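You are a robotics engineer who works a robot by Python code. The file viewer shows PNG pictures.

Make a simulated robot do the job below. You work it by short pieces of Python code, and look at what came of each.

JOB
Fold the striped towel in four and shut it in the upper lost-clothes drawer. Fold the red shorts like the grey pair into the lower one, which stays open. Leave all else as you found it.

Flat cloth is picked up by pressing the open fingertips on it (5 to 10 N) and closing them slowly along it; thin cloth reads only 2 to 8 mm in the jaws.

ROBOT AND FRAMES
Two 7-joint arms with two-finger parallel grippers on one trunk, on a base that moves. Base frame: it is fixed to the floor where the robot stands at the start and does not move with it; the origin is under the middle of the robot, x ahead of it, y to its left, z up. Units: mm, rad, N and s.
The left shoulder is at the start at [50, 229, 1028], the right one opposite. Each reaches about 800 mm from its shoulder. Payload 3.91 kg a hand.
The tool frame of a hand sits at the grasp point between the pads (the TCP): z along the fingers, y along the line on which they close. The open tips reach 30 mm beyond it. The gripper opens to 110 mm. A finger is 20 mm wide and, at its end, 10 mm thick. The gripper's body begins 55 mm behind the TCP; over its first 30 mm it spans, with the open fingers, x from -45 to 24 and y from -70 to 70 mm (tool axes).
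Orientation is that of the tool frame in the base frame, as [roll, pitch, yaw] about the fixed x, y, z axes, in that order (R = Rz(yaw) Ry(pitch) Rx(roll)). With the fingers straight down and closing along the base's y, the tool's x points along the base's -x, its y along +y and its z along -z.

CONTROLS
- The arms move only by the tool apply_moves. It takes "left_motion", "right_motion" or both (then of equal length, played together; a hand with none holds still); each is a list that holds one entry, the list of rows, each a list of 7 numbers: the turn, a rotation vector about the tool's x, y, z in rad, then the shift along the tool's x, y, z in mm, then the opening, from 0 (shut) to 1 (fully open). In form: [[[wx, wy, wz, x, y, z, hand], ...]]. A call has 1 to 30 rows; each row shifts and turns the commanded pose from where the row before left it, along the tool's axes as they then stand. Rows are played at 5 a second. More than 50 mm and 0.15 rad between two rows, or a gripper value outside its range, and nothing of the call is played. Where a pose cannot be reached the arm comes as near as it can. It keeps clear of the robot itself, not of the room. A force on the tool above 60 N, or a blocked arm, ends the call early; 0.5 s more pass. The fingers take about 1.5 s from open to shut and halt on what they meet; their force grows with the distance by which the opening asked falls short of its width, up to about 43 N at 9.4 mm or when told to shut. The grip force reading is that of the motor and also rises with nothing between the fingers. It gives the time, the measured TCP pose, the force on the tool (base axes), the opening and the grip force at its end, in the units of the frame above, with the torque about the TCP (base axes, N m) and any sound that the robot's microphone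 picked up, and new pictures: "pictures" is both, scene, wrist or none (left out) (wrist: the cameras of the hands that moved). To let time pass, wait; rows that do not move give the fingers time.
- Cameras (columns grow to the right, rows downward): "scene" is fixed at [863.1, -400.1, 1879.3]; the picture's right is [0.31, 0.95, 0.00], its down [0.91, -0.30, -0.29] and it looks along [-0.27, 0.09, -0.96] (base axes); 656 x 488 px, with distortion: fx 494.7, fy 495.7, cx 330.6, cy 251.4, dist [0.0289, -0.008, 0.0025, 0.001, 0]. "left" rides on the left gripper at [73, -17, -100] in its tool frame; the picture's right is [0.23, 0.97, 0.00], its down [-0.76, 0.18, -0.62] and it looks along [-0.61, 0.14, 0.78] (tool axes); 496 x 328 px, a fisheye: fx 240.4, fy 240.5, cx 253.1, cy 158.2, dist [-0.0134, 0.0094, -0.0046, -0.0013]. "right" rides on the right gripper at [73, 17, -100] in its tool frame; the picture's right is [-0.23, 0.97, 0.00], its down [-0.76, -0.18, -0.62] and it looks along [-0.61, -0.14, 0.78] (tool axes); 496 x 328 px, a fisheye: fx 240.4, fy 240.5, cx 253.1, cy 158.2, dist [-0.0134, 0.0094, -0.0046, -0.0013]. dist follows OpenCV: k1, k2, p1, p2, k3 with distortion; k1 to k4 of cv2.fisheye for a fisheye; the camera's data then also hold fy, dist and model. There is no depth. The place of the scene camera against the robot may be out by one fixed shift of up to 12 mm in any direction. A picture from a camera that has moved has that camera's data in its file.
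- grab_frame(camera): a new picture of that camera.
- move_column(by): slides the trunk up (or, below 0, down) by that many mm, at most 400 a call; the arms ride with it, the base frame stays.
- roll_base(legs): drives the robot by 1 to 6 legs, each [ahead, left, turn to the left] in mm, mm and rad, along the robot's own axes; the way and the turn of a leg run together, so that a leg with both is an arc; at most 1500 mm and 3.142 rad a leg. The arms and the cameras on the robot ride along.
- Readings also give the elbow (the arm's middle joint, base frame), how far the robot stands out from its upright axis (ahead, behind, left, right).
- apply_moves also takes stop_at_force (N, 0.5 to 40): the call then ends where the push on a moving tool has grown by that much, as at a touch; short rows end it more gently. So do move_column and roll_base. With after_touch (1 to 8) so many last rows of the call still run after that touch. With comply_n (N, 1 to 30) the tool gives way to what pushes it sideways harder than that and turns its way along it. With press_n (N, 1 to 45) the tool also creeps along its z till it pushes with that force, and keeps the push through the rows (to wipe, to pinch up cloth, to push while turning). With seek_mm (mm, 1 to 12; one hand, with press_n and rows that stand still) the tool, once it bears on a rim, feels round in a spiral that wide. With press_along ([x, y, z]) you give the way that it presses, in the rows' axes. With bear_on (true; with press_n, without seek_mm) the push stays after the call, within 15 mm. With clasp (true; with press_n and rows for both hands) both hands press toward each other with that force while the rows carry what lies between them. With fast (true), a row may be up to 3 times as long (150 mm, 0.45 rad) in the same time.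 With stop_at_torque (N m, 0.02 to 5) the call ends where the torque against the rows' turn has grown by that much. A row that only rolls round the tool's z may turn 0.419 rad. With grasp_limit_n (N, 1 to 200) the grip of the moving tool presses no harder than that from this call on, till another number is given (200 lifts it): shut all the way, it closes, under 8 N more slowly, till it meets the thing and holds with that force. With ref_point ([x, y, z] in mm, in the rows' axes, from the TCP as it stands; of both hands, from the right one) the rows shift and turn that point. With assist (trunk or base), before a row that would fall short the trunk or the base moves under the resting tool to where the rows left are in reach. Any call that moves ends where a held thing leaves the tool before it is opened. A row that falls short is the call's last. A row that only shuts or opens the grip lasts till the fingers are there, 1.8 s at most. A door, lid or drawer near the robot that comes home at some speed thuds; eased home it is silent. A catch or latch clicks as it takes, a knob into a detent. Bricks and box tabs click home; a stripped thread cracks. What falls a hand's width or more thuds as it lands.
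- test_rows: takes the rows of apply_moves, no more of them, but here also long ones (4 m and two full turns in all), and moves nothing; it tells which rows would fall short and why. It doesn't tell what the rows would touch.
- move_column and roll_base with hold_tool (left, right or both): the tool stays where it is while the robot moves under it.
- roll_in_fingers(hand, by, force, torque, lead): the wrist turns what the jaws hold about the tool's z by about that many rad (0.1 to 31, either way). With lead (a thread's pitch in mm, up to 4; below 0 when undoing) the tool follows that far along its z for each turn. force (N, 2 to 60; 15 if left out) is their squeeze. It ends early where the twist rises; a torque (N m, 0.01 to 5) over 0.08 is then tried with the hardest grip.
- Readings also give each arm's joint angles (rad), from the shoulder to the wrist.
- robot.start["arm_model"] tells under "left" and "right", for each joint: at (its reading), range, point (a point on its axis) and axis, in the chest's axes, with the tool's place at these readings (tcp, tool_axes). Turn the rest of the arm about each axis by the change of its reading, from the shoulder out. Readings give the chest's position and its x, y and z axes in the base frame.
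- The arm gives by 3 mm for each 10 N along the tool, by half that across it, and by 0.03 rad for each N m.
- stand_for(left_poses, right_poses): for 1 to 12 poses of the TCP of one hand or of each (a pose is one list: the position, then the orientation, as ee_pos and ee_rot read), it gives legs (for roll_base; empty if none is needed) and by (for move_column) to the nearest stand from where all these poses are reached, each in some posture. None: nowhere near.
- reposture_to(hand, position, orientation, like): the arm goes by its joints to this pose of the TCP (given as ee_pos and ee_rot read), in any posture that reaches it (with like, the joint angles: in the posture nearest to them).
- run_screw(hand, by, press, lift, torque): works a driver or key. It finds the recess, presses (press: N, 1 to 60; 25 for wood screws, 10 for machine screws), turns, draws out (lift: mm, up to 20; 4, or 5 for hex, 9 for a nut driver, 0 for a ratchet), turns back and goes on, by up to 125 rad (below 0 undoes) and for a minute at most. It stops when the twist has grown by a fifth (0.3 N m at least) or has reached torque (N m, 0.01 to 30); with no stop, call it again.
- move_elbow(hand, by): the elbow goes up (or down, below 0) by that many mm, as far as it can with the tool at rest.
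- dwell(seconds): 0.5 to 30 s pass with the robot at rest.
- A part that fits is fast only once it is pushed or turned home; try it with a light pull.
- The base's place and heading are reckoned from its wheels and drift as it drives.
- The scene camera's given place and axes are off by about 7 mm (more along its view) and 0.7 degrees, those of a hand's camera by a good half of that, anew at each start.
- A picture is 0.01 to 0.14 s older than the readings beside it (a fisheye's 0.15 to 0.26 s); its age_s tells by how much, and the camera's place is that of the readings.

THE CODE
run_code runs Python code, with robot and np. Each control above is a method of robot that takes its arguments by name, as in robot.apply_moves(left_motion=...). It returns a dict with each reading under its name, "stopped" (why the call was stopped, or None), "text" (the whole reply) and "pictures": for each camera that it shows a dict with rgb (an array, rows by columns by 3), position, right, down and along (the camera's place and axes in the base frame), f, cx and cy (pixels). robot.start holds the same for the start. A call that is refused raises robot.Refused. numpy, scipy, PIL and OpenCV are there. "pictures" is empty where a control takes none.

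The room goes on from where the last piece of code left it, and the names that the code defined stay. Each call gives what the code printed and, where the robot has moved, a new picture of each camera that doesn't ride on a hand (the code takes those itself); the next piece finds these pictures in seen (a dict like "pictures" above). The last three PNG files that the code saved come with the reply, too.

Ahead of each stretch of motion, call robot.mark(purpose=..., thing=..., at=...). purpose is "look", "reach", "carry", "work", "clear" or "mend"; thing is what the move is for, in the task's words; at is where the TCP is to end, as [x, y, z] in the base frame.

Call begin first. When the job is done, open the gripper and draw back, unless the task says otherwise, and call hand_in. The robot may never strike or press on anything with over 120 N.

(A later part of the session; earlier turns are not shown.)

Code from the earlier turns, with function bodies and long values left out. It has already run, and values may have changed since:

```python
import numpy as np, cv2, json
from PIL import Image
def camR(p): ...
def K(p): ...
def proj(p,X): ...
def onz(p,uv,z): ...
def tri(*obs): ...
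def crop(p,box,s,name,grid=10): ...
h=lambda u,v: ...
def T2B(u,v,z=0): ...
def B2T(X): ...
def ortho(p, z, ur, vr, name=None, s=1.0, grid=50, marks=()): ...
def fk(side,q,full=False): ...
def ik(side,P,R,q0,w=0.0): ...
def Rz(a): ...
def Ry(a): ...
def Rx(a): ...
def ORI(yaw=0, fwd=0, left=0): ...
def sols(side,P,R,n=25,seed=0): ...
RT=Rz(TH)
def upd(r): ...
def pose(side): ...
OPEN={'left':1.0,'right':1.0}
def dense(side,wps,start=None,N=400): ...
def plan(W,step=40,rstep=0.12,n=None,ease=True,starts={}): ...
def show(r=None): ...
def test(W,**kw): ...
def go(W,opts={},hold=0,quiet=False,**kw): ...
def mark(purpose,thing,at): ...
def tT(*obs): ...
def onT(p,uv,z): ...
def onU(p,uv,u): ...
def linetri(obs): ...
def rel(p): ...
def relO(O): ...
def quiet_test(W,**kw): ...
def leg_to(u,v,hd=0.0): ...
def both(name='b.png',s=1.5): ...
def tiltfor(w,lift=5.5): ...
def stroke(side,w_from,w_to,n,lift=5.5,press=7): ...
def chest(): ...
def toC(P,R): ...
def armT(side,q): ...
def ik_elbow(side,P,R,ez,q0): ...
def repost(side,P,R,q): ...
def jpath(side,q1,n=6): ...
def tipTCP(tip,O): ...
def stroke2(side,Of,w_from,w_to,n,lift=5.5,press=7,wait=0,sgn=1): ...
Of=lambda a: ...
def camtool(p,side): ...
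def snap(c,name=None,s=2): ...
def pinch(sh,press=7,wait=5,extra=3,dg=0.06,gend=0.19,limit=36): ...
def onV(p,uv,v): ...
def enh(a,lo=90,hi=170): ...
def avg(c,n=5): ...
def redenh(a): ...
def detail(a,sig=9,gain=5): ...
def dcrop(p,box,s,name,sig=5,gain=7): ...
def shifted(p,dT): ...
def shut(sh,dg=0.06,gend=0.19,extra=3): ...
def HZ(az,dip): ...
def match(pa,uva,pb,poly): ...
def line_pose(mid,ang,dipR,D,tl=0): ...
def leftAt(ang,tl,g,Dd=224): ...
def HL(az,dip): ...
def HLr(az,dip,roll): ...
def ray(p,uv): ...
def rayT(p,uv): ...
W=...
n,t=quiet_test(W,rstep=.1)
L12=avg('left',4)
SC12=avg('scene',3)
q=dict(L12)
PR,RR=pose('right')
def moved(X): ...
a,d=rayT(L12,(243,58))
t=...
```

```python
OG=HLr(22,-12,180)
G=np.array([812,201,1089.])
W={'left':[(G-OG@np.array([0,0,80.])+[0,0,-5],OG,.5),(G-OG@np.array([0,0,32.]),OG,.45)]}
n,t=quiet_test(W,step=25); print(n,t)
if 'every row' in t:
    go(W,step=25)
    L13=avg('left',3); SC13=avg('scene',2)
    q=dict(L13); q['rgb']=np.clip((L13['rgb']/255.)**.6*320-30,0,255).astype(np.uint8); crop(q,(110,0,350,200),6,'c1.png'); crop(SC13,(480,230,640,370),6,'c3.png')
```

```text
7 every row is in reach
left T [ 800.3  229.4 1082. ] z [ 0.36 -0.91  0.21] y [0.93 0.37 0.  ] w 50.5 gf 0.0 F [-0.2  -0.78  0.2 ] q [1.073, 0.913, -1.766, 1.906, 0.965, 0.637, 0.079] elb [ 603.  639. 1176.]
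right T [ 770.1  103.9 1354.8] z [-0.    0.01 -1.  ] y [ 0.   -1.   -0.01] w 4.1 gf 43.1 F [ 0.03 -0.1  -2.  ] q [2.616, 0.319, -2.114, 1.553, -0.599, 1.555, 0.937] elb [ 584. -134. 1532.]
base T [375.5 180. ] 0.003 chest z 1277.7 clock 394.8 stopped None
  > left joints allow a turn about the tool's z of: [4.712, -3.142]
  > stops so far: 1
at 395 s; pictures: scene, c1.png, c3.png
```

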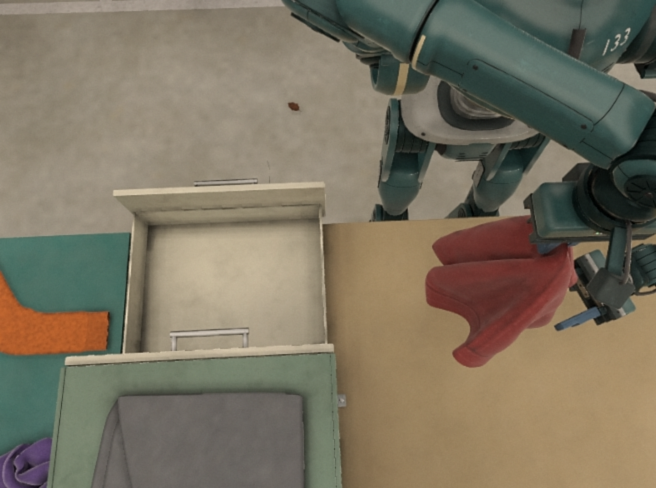

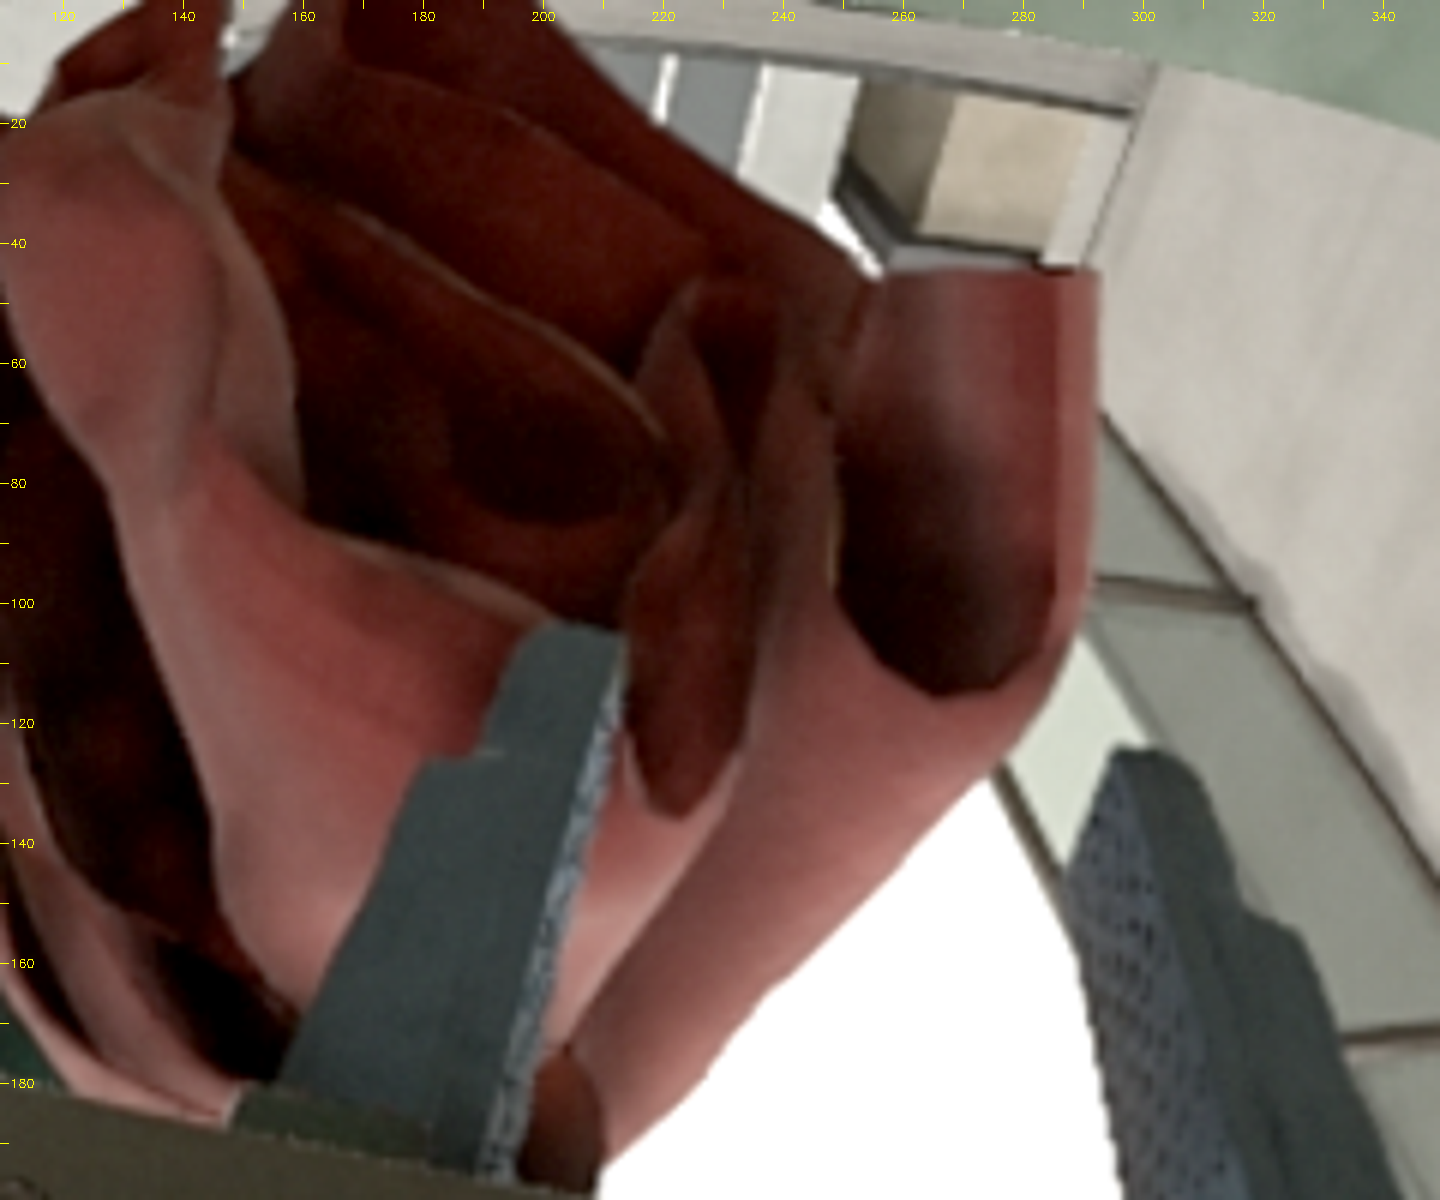

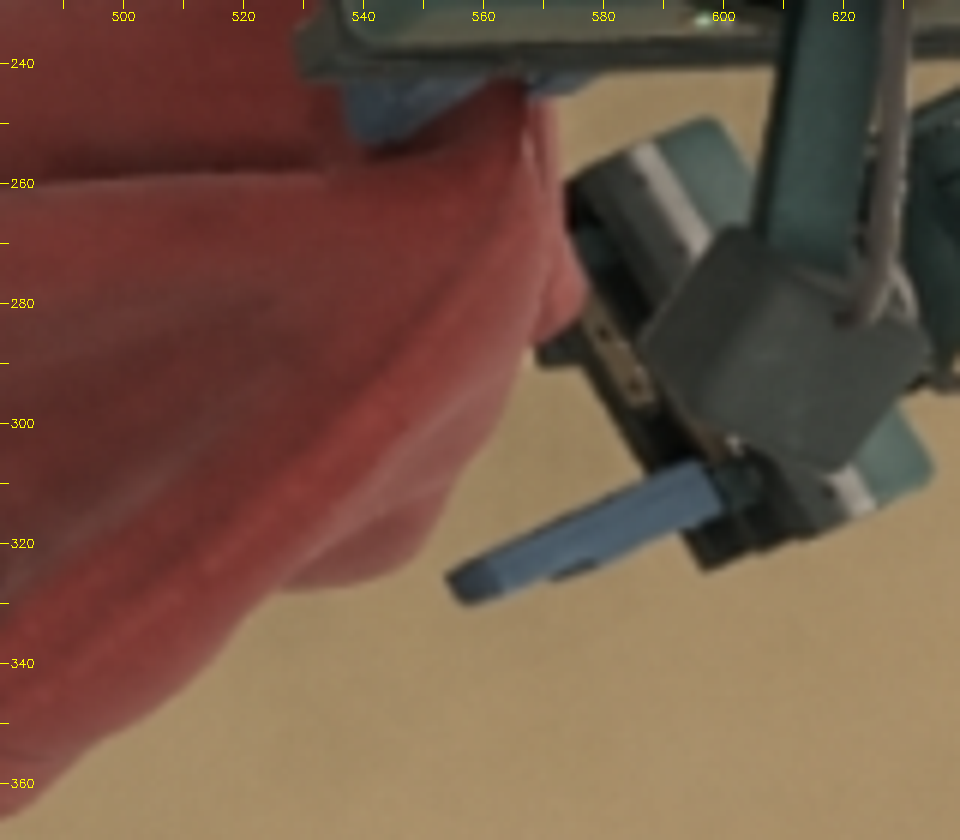

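```python
P,R=pose('left')
for nm,a,b in [('apex',(243.5,58.3),(269,116)),('rim low R',(258.8,19.7),(292.5,44.5)),('neighbour apex',(219,73),(222.5,136)),('neigh rim',(225,23),(226,46)),('rim L',(234.5,46),(249,96))]:
    X,e=tT((L12,a),(L13,b)); print(nm,X,e,'tool',(R.T@(X-P)).round(0))
```

```text
apex [ 817.   204.8 1077.8] [1.0, 1.0] tool [10.  6. 28.]
rim low R [ 829.3  185.8 1039. ] [0.9, 0.9] tool [53. 11. 41.]
neighbour apex [ 798.9  183.  1115.4] [1.0, 1.0] tool [-24. -19.  49.]
neigh rim [ 803.8  145.3 1063.8] [2.2, 2.2] tool [ 34. -28.  74.]
rim L [ 807.8  192.1 1071.4] [0.1, 0.1] tool [18. -7. 34.]
at 395 s; pictures: none, as the robot has not moved
```

```python
T=P+R@np.array([-6,5,28.])
go({'left':[(P+R@np.array([-3,4,10.]),OG,.37),(T,OG,.37)]},step=12,quiet=True)
L14=snap('left')
shut({'left':(0,0,0)},dg=.09,gend=.19)
L13=avg('left',2)
q=dict(L13); q['rgb']=np.clip((np.hstack([L14['rgb'][:220,130:370],L13['rgb'][:220,130:370]])/255.)**.6*320-30,0,255).astype(np.uint8); Image.fromarray(q['rgb']).resize((1440,660),Image.LANCZOS).save('c1.png')
```

```text
left T [ 814.7  207.3 1093.4] z [ 0.37 -0.91  0.2 ] y [ 0.93  0.38 -0.  ] w 3.5 gf 40.9 F [-0.42 -0.74  0.  ] q [1.073, 0.85, -1.71, 1.887, 1.019, 0.571, 0.049] elb [ 616.  625. 1171.]
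right T [ 770.1  103.8 1354.8] z [-0.    0.01 -1.  ] y [ 0.   -1.   -0.01] w 4.1 gf 43.4 F [ 0.15 -0.17 -2.1 ] q [2.616, 0.319, -2.114, 1.553, -0.599, 1.555, 0.937] elb [ 584. -134. 1532.]
base T [375.5 180. ] 0.003 chest z 1277.7 clock 399.9 stopped None
  > left joints allow a turn about the tool's z of: [4.712, -3.142]
  > stops so far: 1
at 400 s; pictures: scene, c1.png
```

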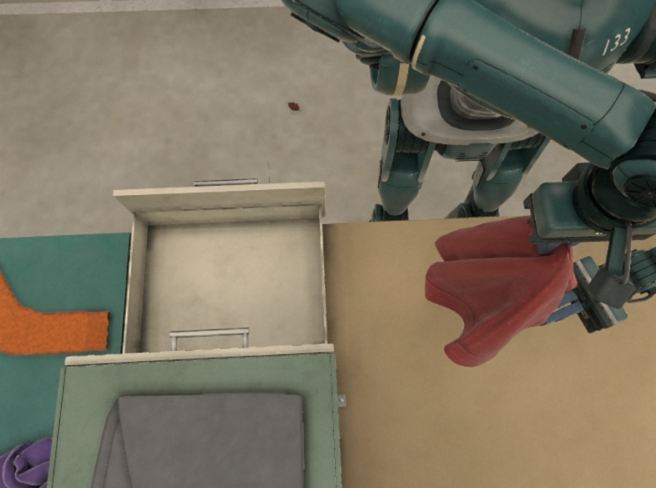

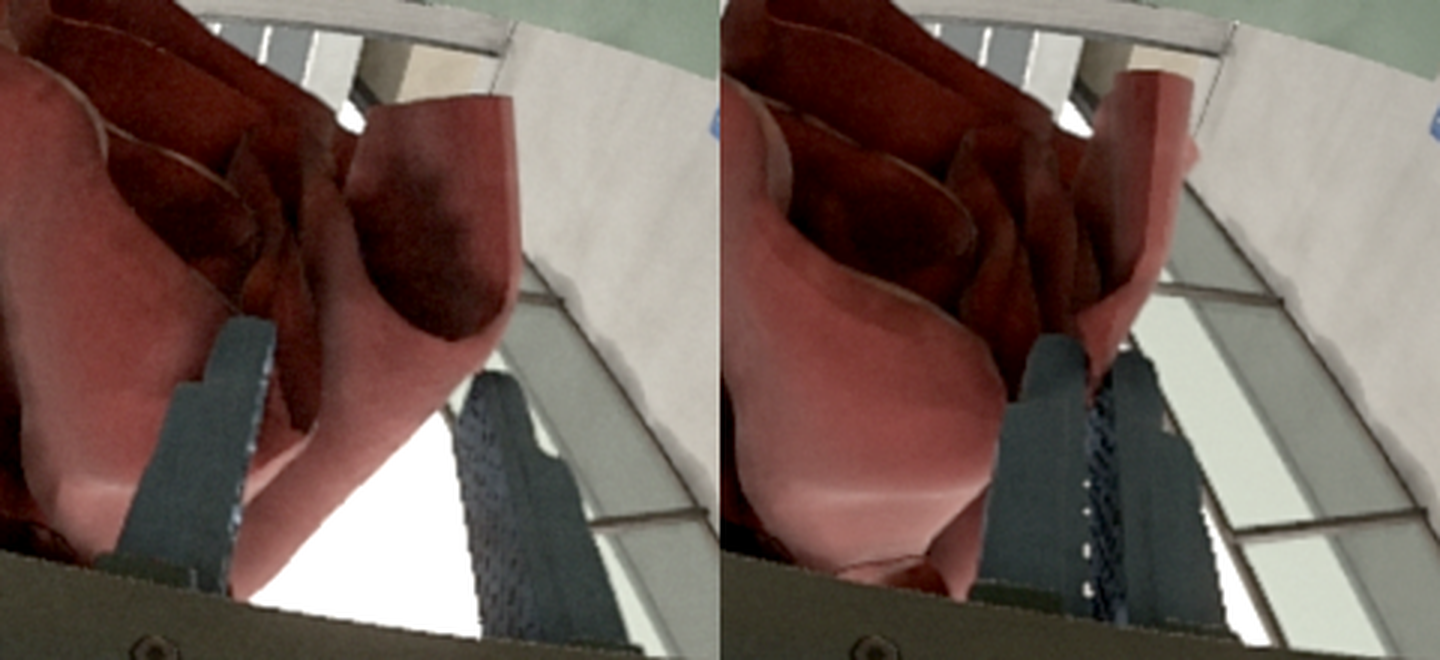

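```python
W={'left':[((815,290,1165),HLr(12,20,-180),0),((805,345,1290),HLr(0,58,-180),0)],
   'right':[((770,104,1295),HZ(-80,90),0),((770,135,1175),HZ(-50,80),0)]}
n,t=quiet_test(W,step=30); print(n,t)
if 'every row' in t:
    mark('work','red shorts',(805,345,1290))
    go(W,step=30)
    l,r_=both('b.png')
```

```text
13 every row is in reach
left T [ 805.   345.9 1290. ] z [-0.   -0.53 -0.85] y [ 1. -0.  0.] w 3.5 gf 41.2 F [-0.26 -0.59 -1.2 ] q [2.609, 0.775, -2.424, 1.761, -0.426, 1.155, 2.077] elb [ 555.  613. 1469.]
right T [ 770.   135.3 1174.3] z [ 0.14  0.11 -0.98] y [ 0.64 -0.77  0.  ] w 4.1 gf 43.4 F [ 0.32 -0.02 -0.7 ] q [2.347, 0.356, -2.142, 1.977, -1.061, 0.988, 0.628] elb [ 644. -144. 1478.]
base T [375.5 180. ] 0.003 chest z 1277.8 clock 403.3 stopped None
  > left joints allow a turn about the tool's z of: [5.585, -1.047]
  > right joints allow a turn about the tool's z of: [2.793, -3.665]
  > stops so far: 1
at 404 s; pictures: scene, b.png
```

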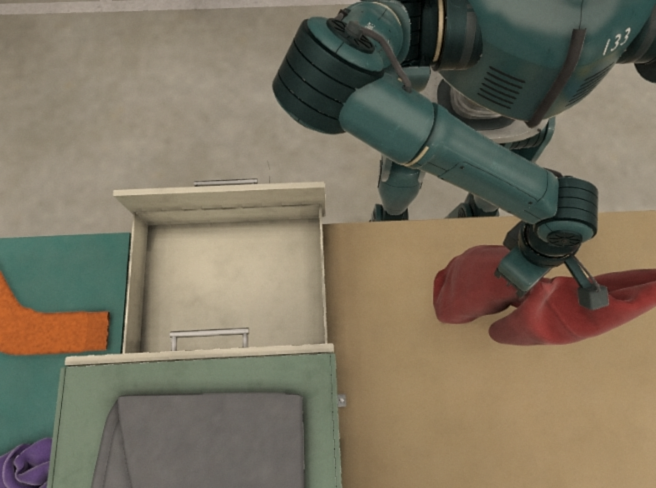

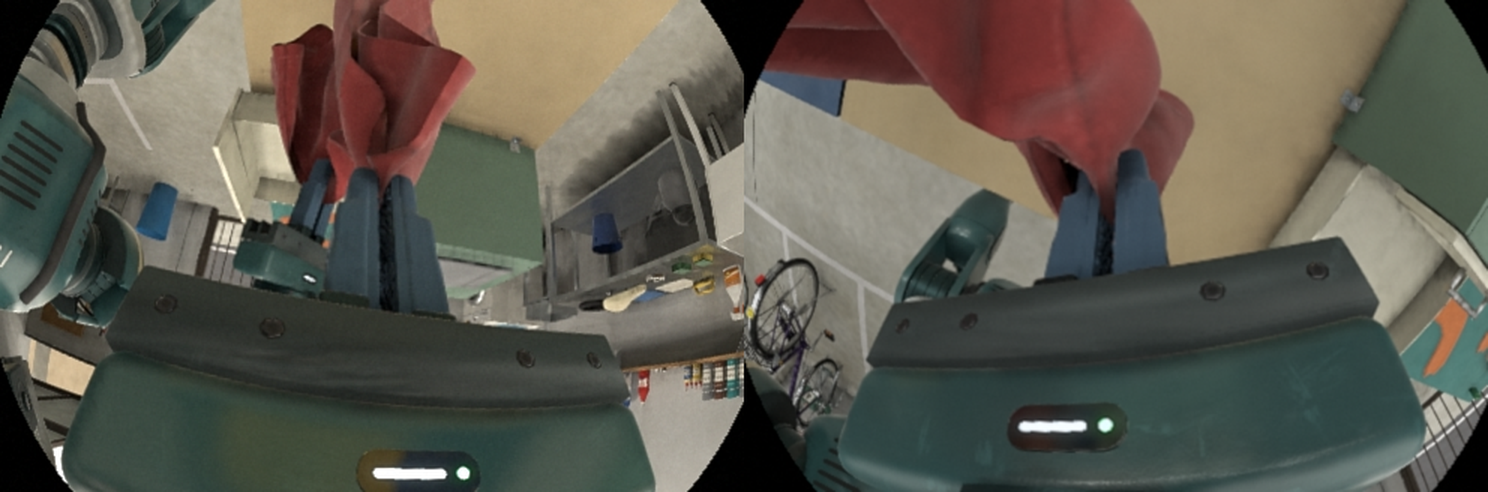

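```python
W={'left':[((800,325,1345),HLr(0,72,-178),0),((797,315,1365),HLr(0,78,-172),0)],
   'right':[((770,165,1170),HZ(-45,75),0),((770,170,1170),HZ(-45,72),.5)]}
n,t=quiet_test(W,step=30); print(n,t)
W2={'left':[((792,305,1385),HLr(0,86,-150),0),((790,300,1400),HLr(0,90,-80),0),((790,300,1400),HLr(0,90,0),0)],
   'right':[((745,70,1200),HZ(-30,60),.6),((735,20,1130),HZ(-18,35),.6),((740,40,1070),HZ(-12,12),.6)]}
n2,t2=quiet_test({k:W[k]+W2[k] for k in W},rstep=.135); print(n2,t2)
if 'every row' in t:
    mark('work','red shorts',(790,300,1400))
    go(W,step=30,hold=2)
    print(quiet_test(W2))
```

```text
7 every row is in reach
32 too long
left T [ 796.6  314.8 1364.5] z [ 0.   -0.21 -0.98] y [ 0.99 -0.14  0.03] w 3.5 gf 42.3 F [ 0.03 -0.51 -2.3 ] q [2.583, 0.557, -2.135, 1.553, -0.618, 1.529, 2.225] elb [ 578.  556. 1504.]
right T [ 770.3  169.2 1170.2] z [ 0.21  0.21 -0.95] y [ 0.7  -0.71 -0.  ] w 55.3 gf 0.0 F [0.41 0.01 0.9 ] q [2.335, 0.314, -2.126, 2.007, -1.169, 0.841, 0.672] elb [ 649. -132. 1479.]
base T [375.5 180. ] 0.003 chest z 1278.6 clock 409.0 stopped None
  > left joints allow a turn about the tool's z of: [5.585, -1.047]
  > right joints allow a turn about the tool's z of: [2.967, -3.665]
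  > stops so far: 1
(30, 'every row is in reach')
at 410 s; pictures: scene
```

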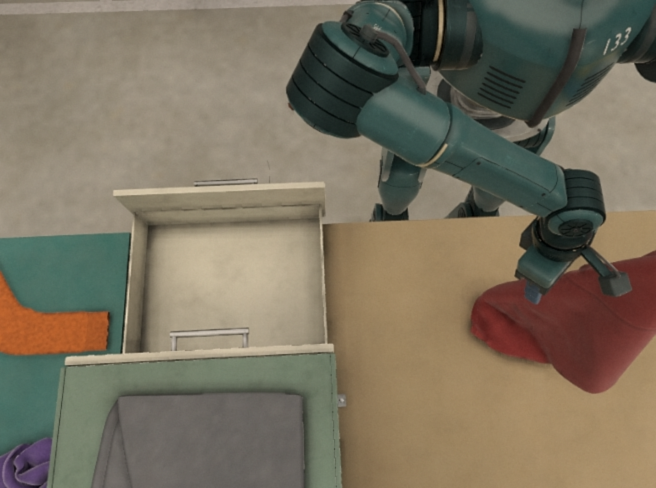

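```python
W2['right']=[((745,60,1200),HZ(-30,60),.6),((735,0,1130),HZ(-18,35),.6),((740,10,1070),HZ(-12,12),.6)]
n,t=quiet_test(W2,rstep=.125); print(n,t)
if 'every row' in t:
    go(W2,rstep=.125); r=upd(robot.dwell(seconds=1.5))
    R15=avg('right',3); SC15=avg('scene',2); L15=snap('left')
    Image.fromarray(R15['rgb']).resize((1488,984),Image.LANCZOS).save('c1.png'); Image.fromarray(L15['rgb']).resize((992,656),Image.LANCZOS).save('c2.png'); crop(SC15,(420,170,656,420),4,'c3.png')
```

```text
29 every row is in reach
left T [ 789.8  300.2 1400.1] z [-0. -0. -1.] y [-1. -0.  0.] w 3.4 gf 41.0 F [ 0.01 -0.41 -2.7 ] q [2.424, 0.457, -1.796, 1.401, -0.84, 1.862, -0.602] elb [ 617.  525. 1491.]
right T [ 741.1   10.7 1069.4] z [ 0.2   0.96 -0.2 ] y [ 0.98 -0.21  0.01] w 64.8 gf 0.0 F [1.86 0.4  2.3 ] q [1.354, 1.349, -1.941, 2.07, 0.03, 0.579, -2.147] elb [ 509. -350. 1252.]
base T [375.5 180. ] 0.003 chest z 1277.6 clock 418.5 stopped None
  > left joints allow a turn about the tool's z of: [2.443, -4.014]
  > right joints allow a turn about the tool's z of: [5.411, -1.047]
  > stops so far: 1
at 421 s; pictures: scene, c1.png, c2.png, c3.png
```

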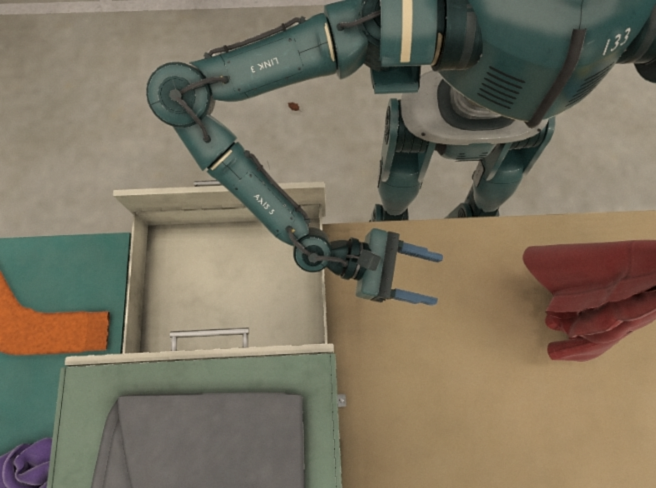

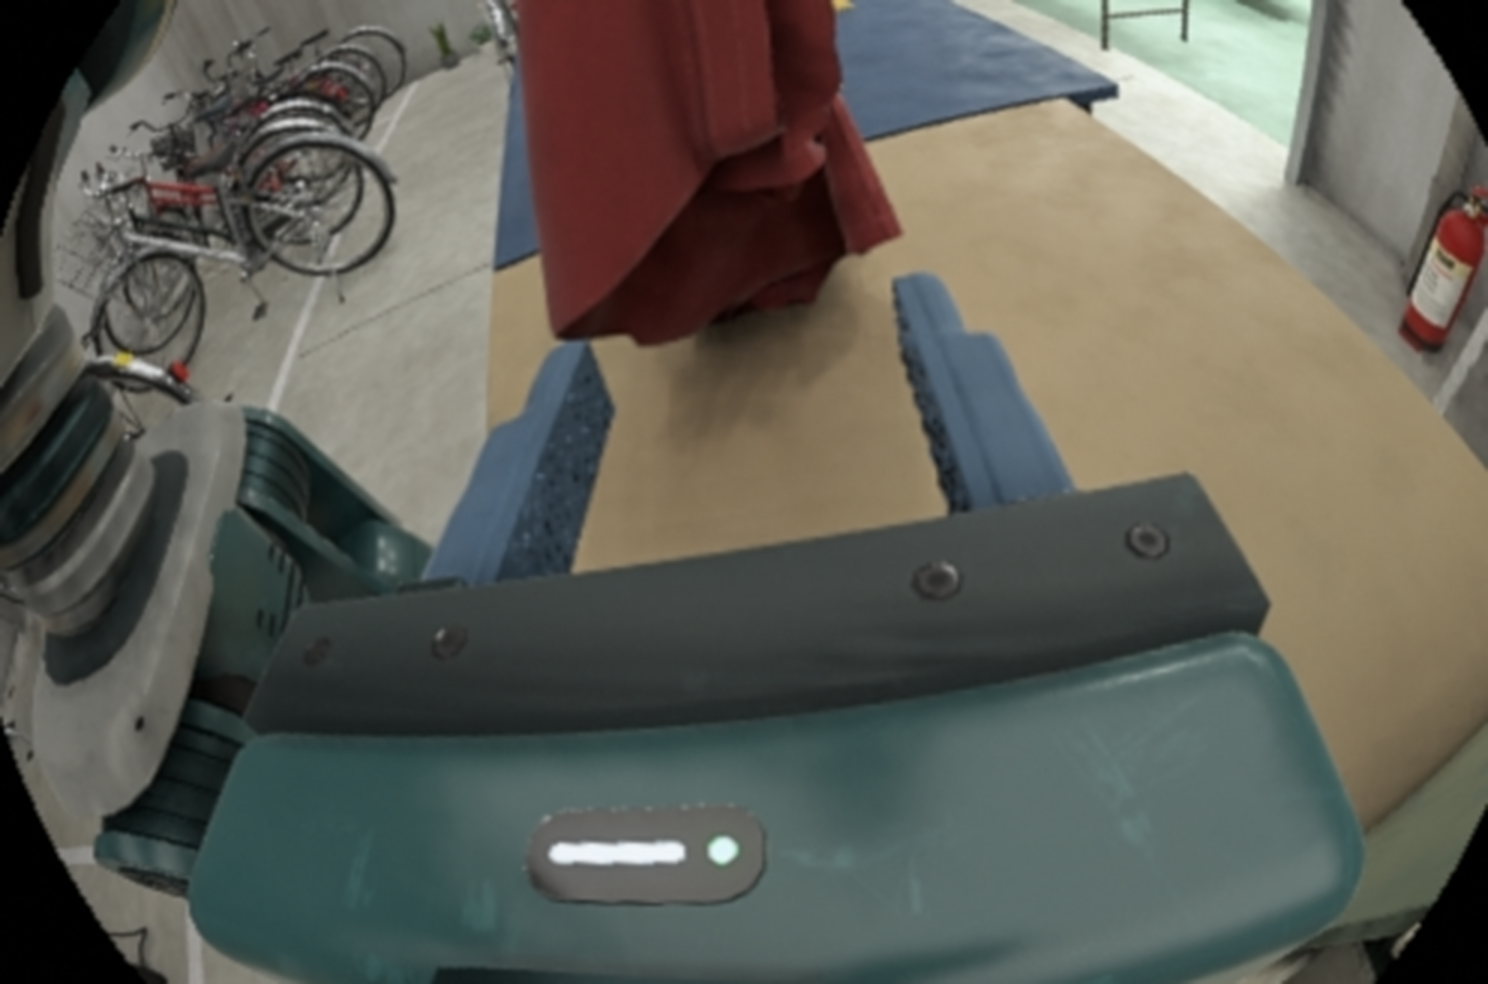

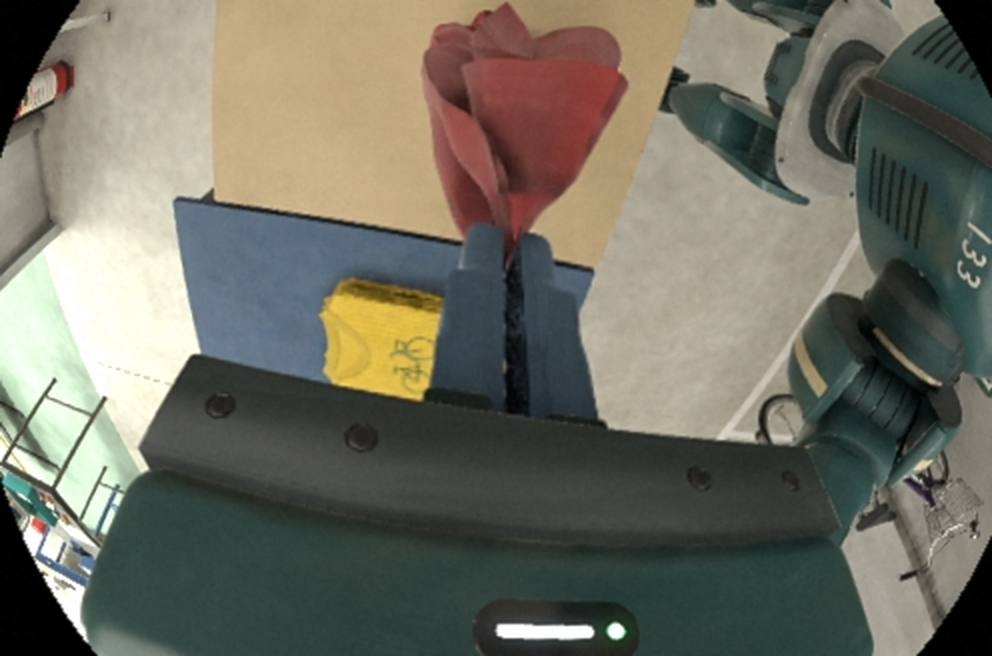

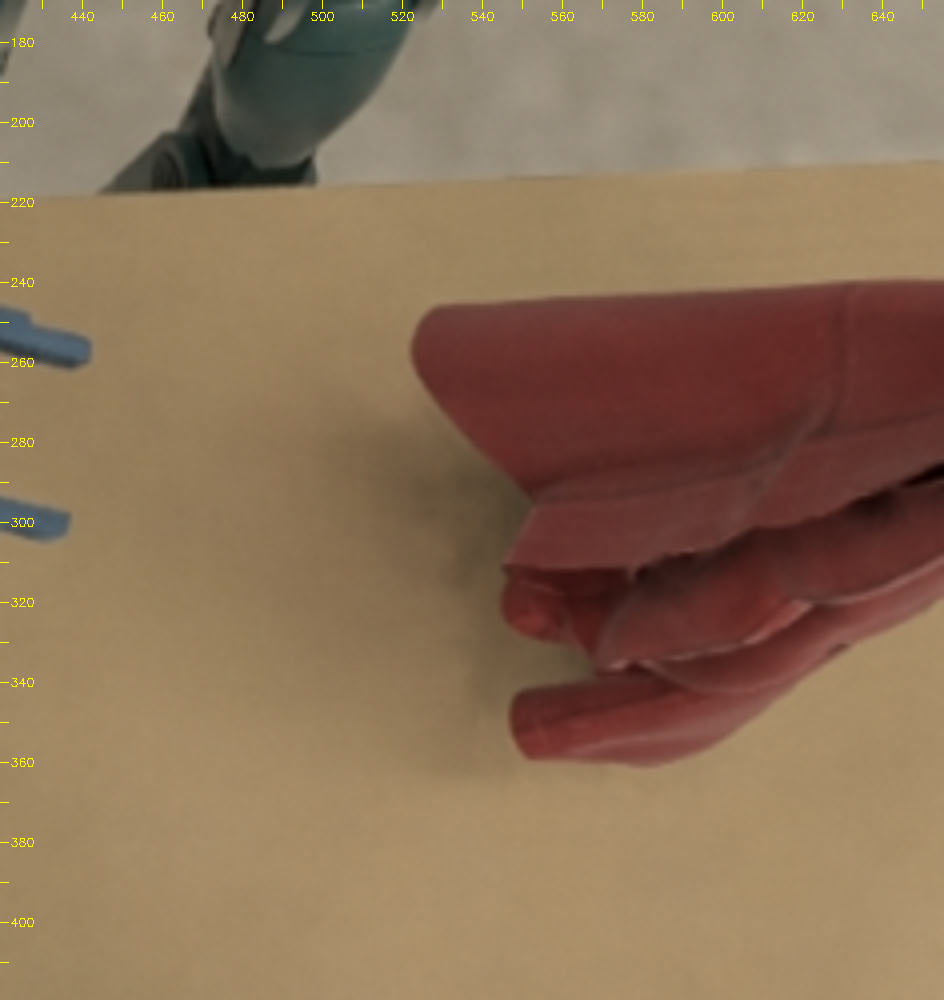

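```python
R15=avg('right',8); SC15=avg('scene',6); L15=avg('left',3)
def gam(p,g=.6):
    q=dict(p); q['rgb']=np.clip((p['rgb']/255.)**g*340-40,0,255).astype(np.uint8); return q
crop(gam(R15),(165,0,310,120),9,'c1.png'); dcrop(SC15,(515,230,656,370),8,'c3.png',sig=3); crop(gam(L15,.8),(200,0,325,130),8,'c2.png')
print(pose('left')[0],pose('right')[0],OPEN)
```

```text
[ 789.86  300.15 1399.9 ] [ 741.2   10.6 1069.7] {'left': 0.0, 'right': 0.6}
at 421 s; pictures: c1.png, c3.png, c2.png
```

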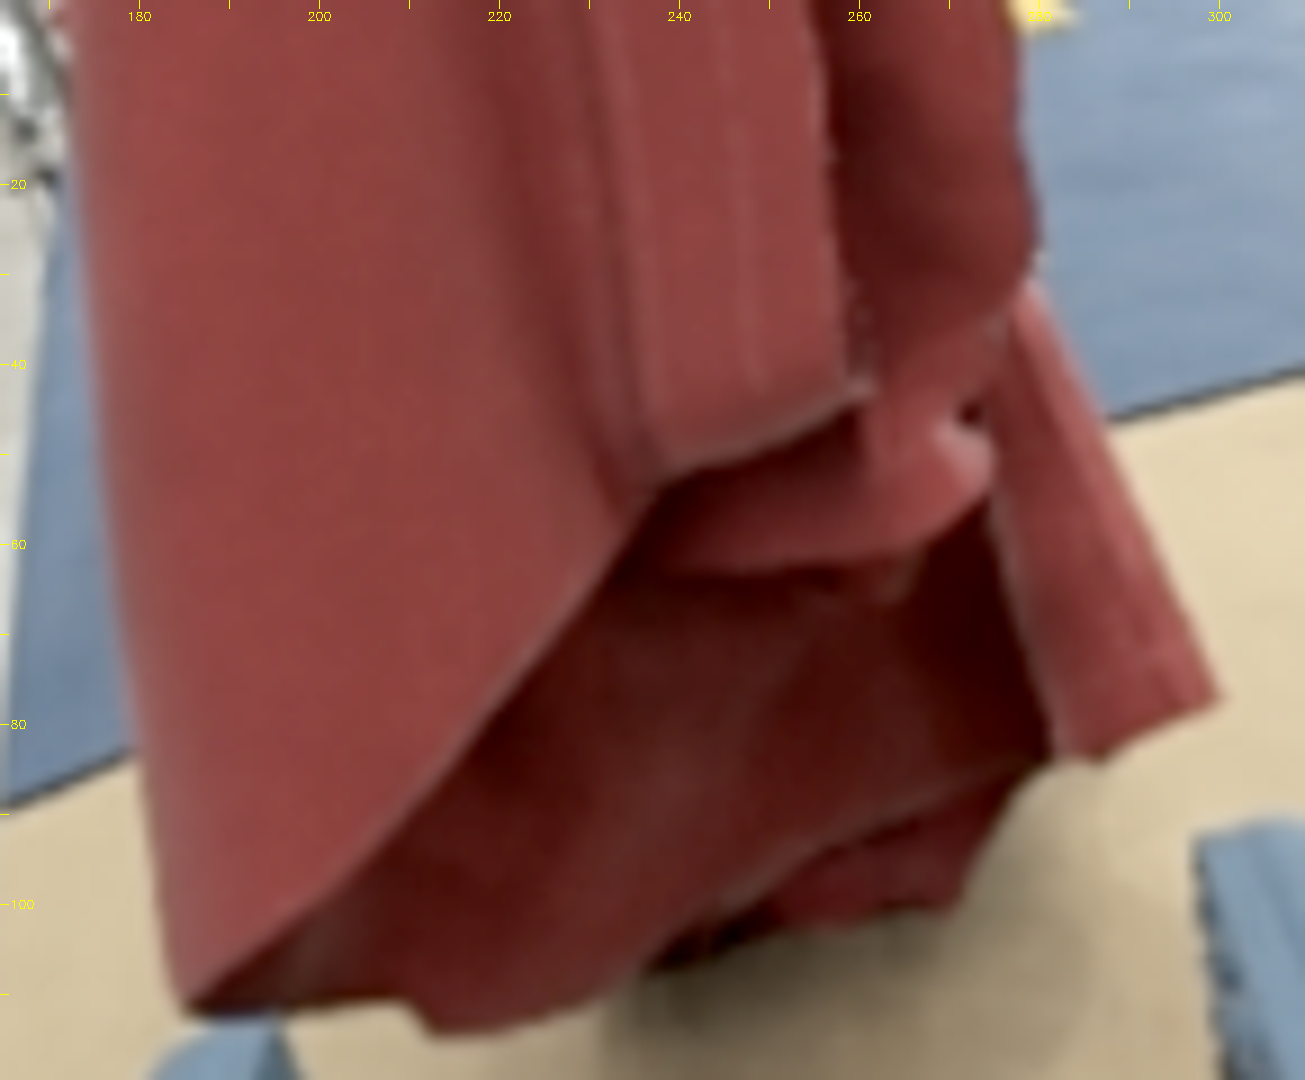

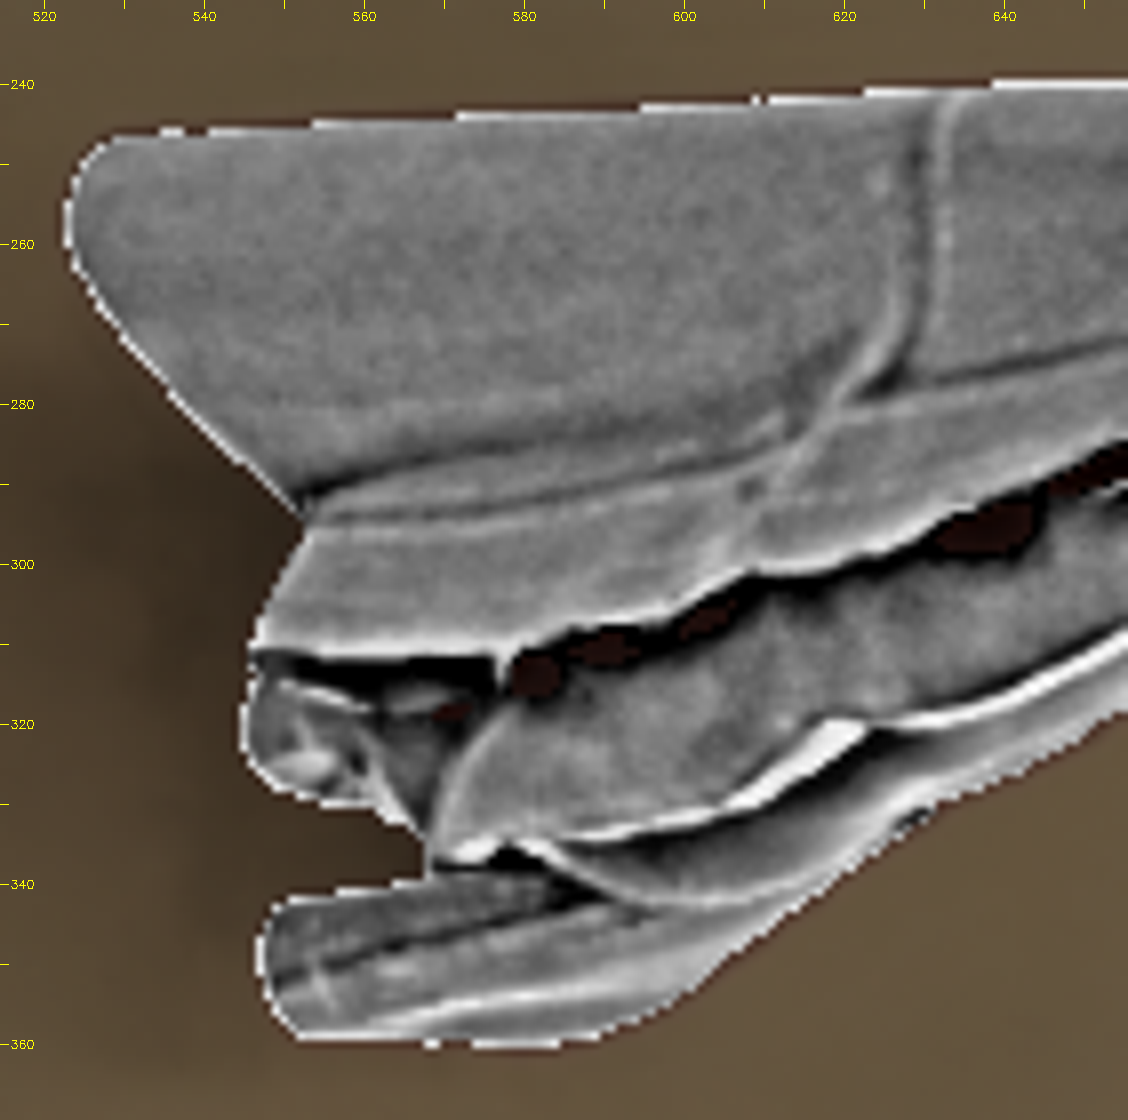

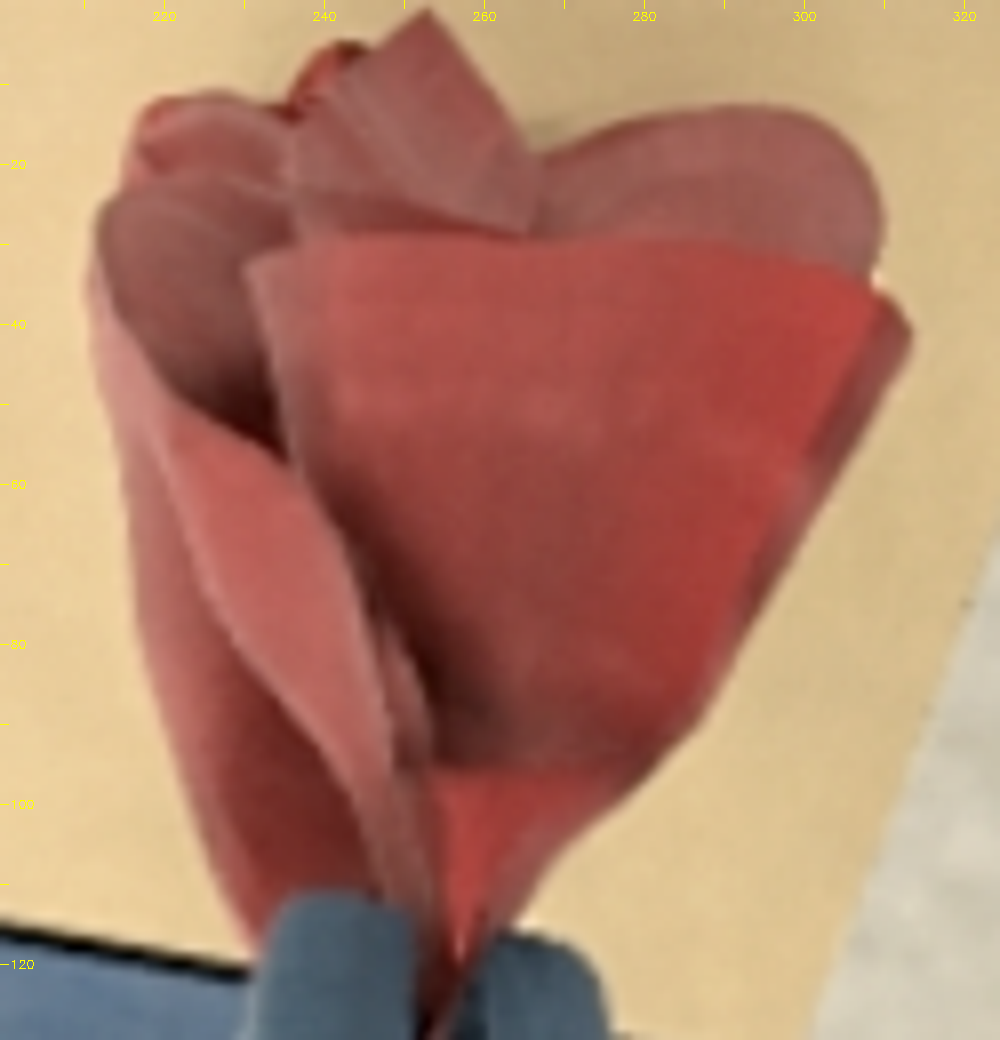

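```python
PL,RL=pose('left'); G=PL+RL@np.array([0,0,22.])
for nm,a,b in [('A edge',(260.5,43),(546,311)),('A line',(236,53),(552,294)),('B',(275,52),(569,337)),('wing',(186,112),(524,250)),('inseam hem',(295,80),(548,353))]:
    X,e=tT((R15,a),(SC15,b)); print(nm,X,e,round(np.linalg.norm(X-G)))
X,e=tT((L15,(253,1)),(SC15,(546,311))); print('A by left',X,e,round(np.linalg.norm(X-G)))
X,e=tT((L15,(253,1)),(R15,(260.5,43))); print('A by left+right',X,e,round(np.linalg.norm(X-G)))
X,e=tT((L15,(230,33)),(SC15,(608,302))); print('front kink',X,e,round(np.linalg.norm(X-G)))
a,d=rayT(SC15,(627,278))
for t in range(780,960,20): X=a+d*t; print(X.round(0),round(np.linalg.norm(X-G)))
```

```text
A edge [ 804.   218.2 1030.5] [3.8, 3.8] 357
A line [ 771.5  239.8 1017.1] [4.7, 4.7] 366
B [840.3 275.1 980.7] [8.5, 8.5] 401
wing [672.  227.5 958.6] [4.8, 4.8] 442
inseam hem [862.7 258.1 924.8] [8.9, 8.9] 461
A by left [803.6 231.4 998. ] [1.1, 1.1] 386
A by left+right [ 803.9  231.5 1026.2] [0.9, 0.9] 359
front kink [ 819.1  283.5 1112.6] [10.3, 10.3] 267
[ 798.  244. 1227.] 161
[ 795.  255. 1210.] 174
[ 791.  265. 1194.] 187
[ 788.  276. 1177.] 202
[ 784.  286. 1160.] 218
[ 780.  296. 1144.] 235
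[ 777.  307. 1127.] 252
[ 773.  317. 1110.] 269
[ 770.  327. 1093.] 287
at 421 s; pictures: none, as the robot has not moved
```

```python
W={'left':[((790,300,1420),ORI(60),0),((790,300,1440),ORI(25),0)],'right':[((765,45,1065),HZ(-5,8),.6),((790,95,1055),HZ(0,4),.6)]}
n,t=quiet_test(W,rstep=.08); print(n,t)
if 'every row' in t:
    mark('reach','red shorts',(790,240,1040))
    go(W,rstep=.08,hold=6)
    R16=avg('right',5); SC16=avg('scene',4); L16=avg('left',2)
    Image.fromarray(gam(R16,.7)['rgb']).resize((1488,984),Image.LANCZOS).save('c1.png'); crop(gam(L16,.8),(190,0,325,130),7,'c2.png'); dcrop(SC16,(490,220,656,380),7,'c3.png',sig=3)
```

```text
17 every row is in reach
left T [ 789.5  299.7 1440.4] z [ 0. -0. -1.] y [-0.42  0.91 -0.  ] w 3.4 gf 41.5 F [ 0.23 -0.46 -2.8 ] q [2.48, 0.394, -1.815, 1.258, -0.803, 1.943, -1.799] elb [ 609.  507. 1508.]
right T [ 789.5   94.9 1054.4] z [-0.    1.   -0.07] y [ 1.    0.   -0.01] w 64.8 gf 0.0 F [1.96 0.02 2.2 ] q [1.26, 0.935, -1.855, 1.742, 0.155, 0.754, -2.215] elb [ 613. -290. 1213.]
base T [375.5 180. ] 0.003 chest z 1279.3 clock 425.2 stopped None
  > left joints allow a turn about the tool's z of: [1.222, -5.061]
  > right joints allow a turn about the tool's z of: [5.585, -1.745]
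  > stops so far: 1
at 426 s; pictures: scene, c1.png, c2.png, c3.png
```

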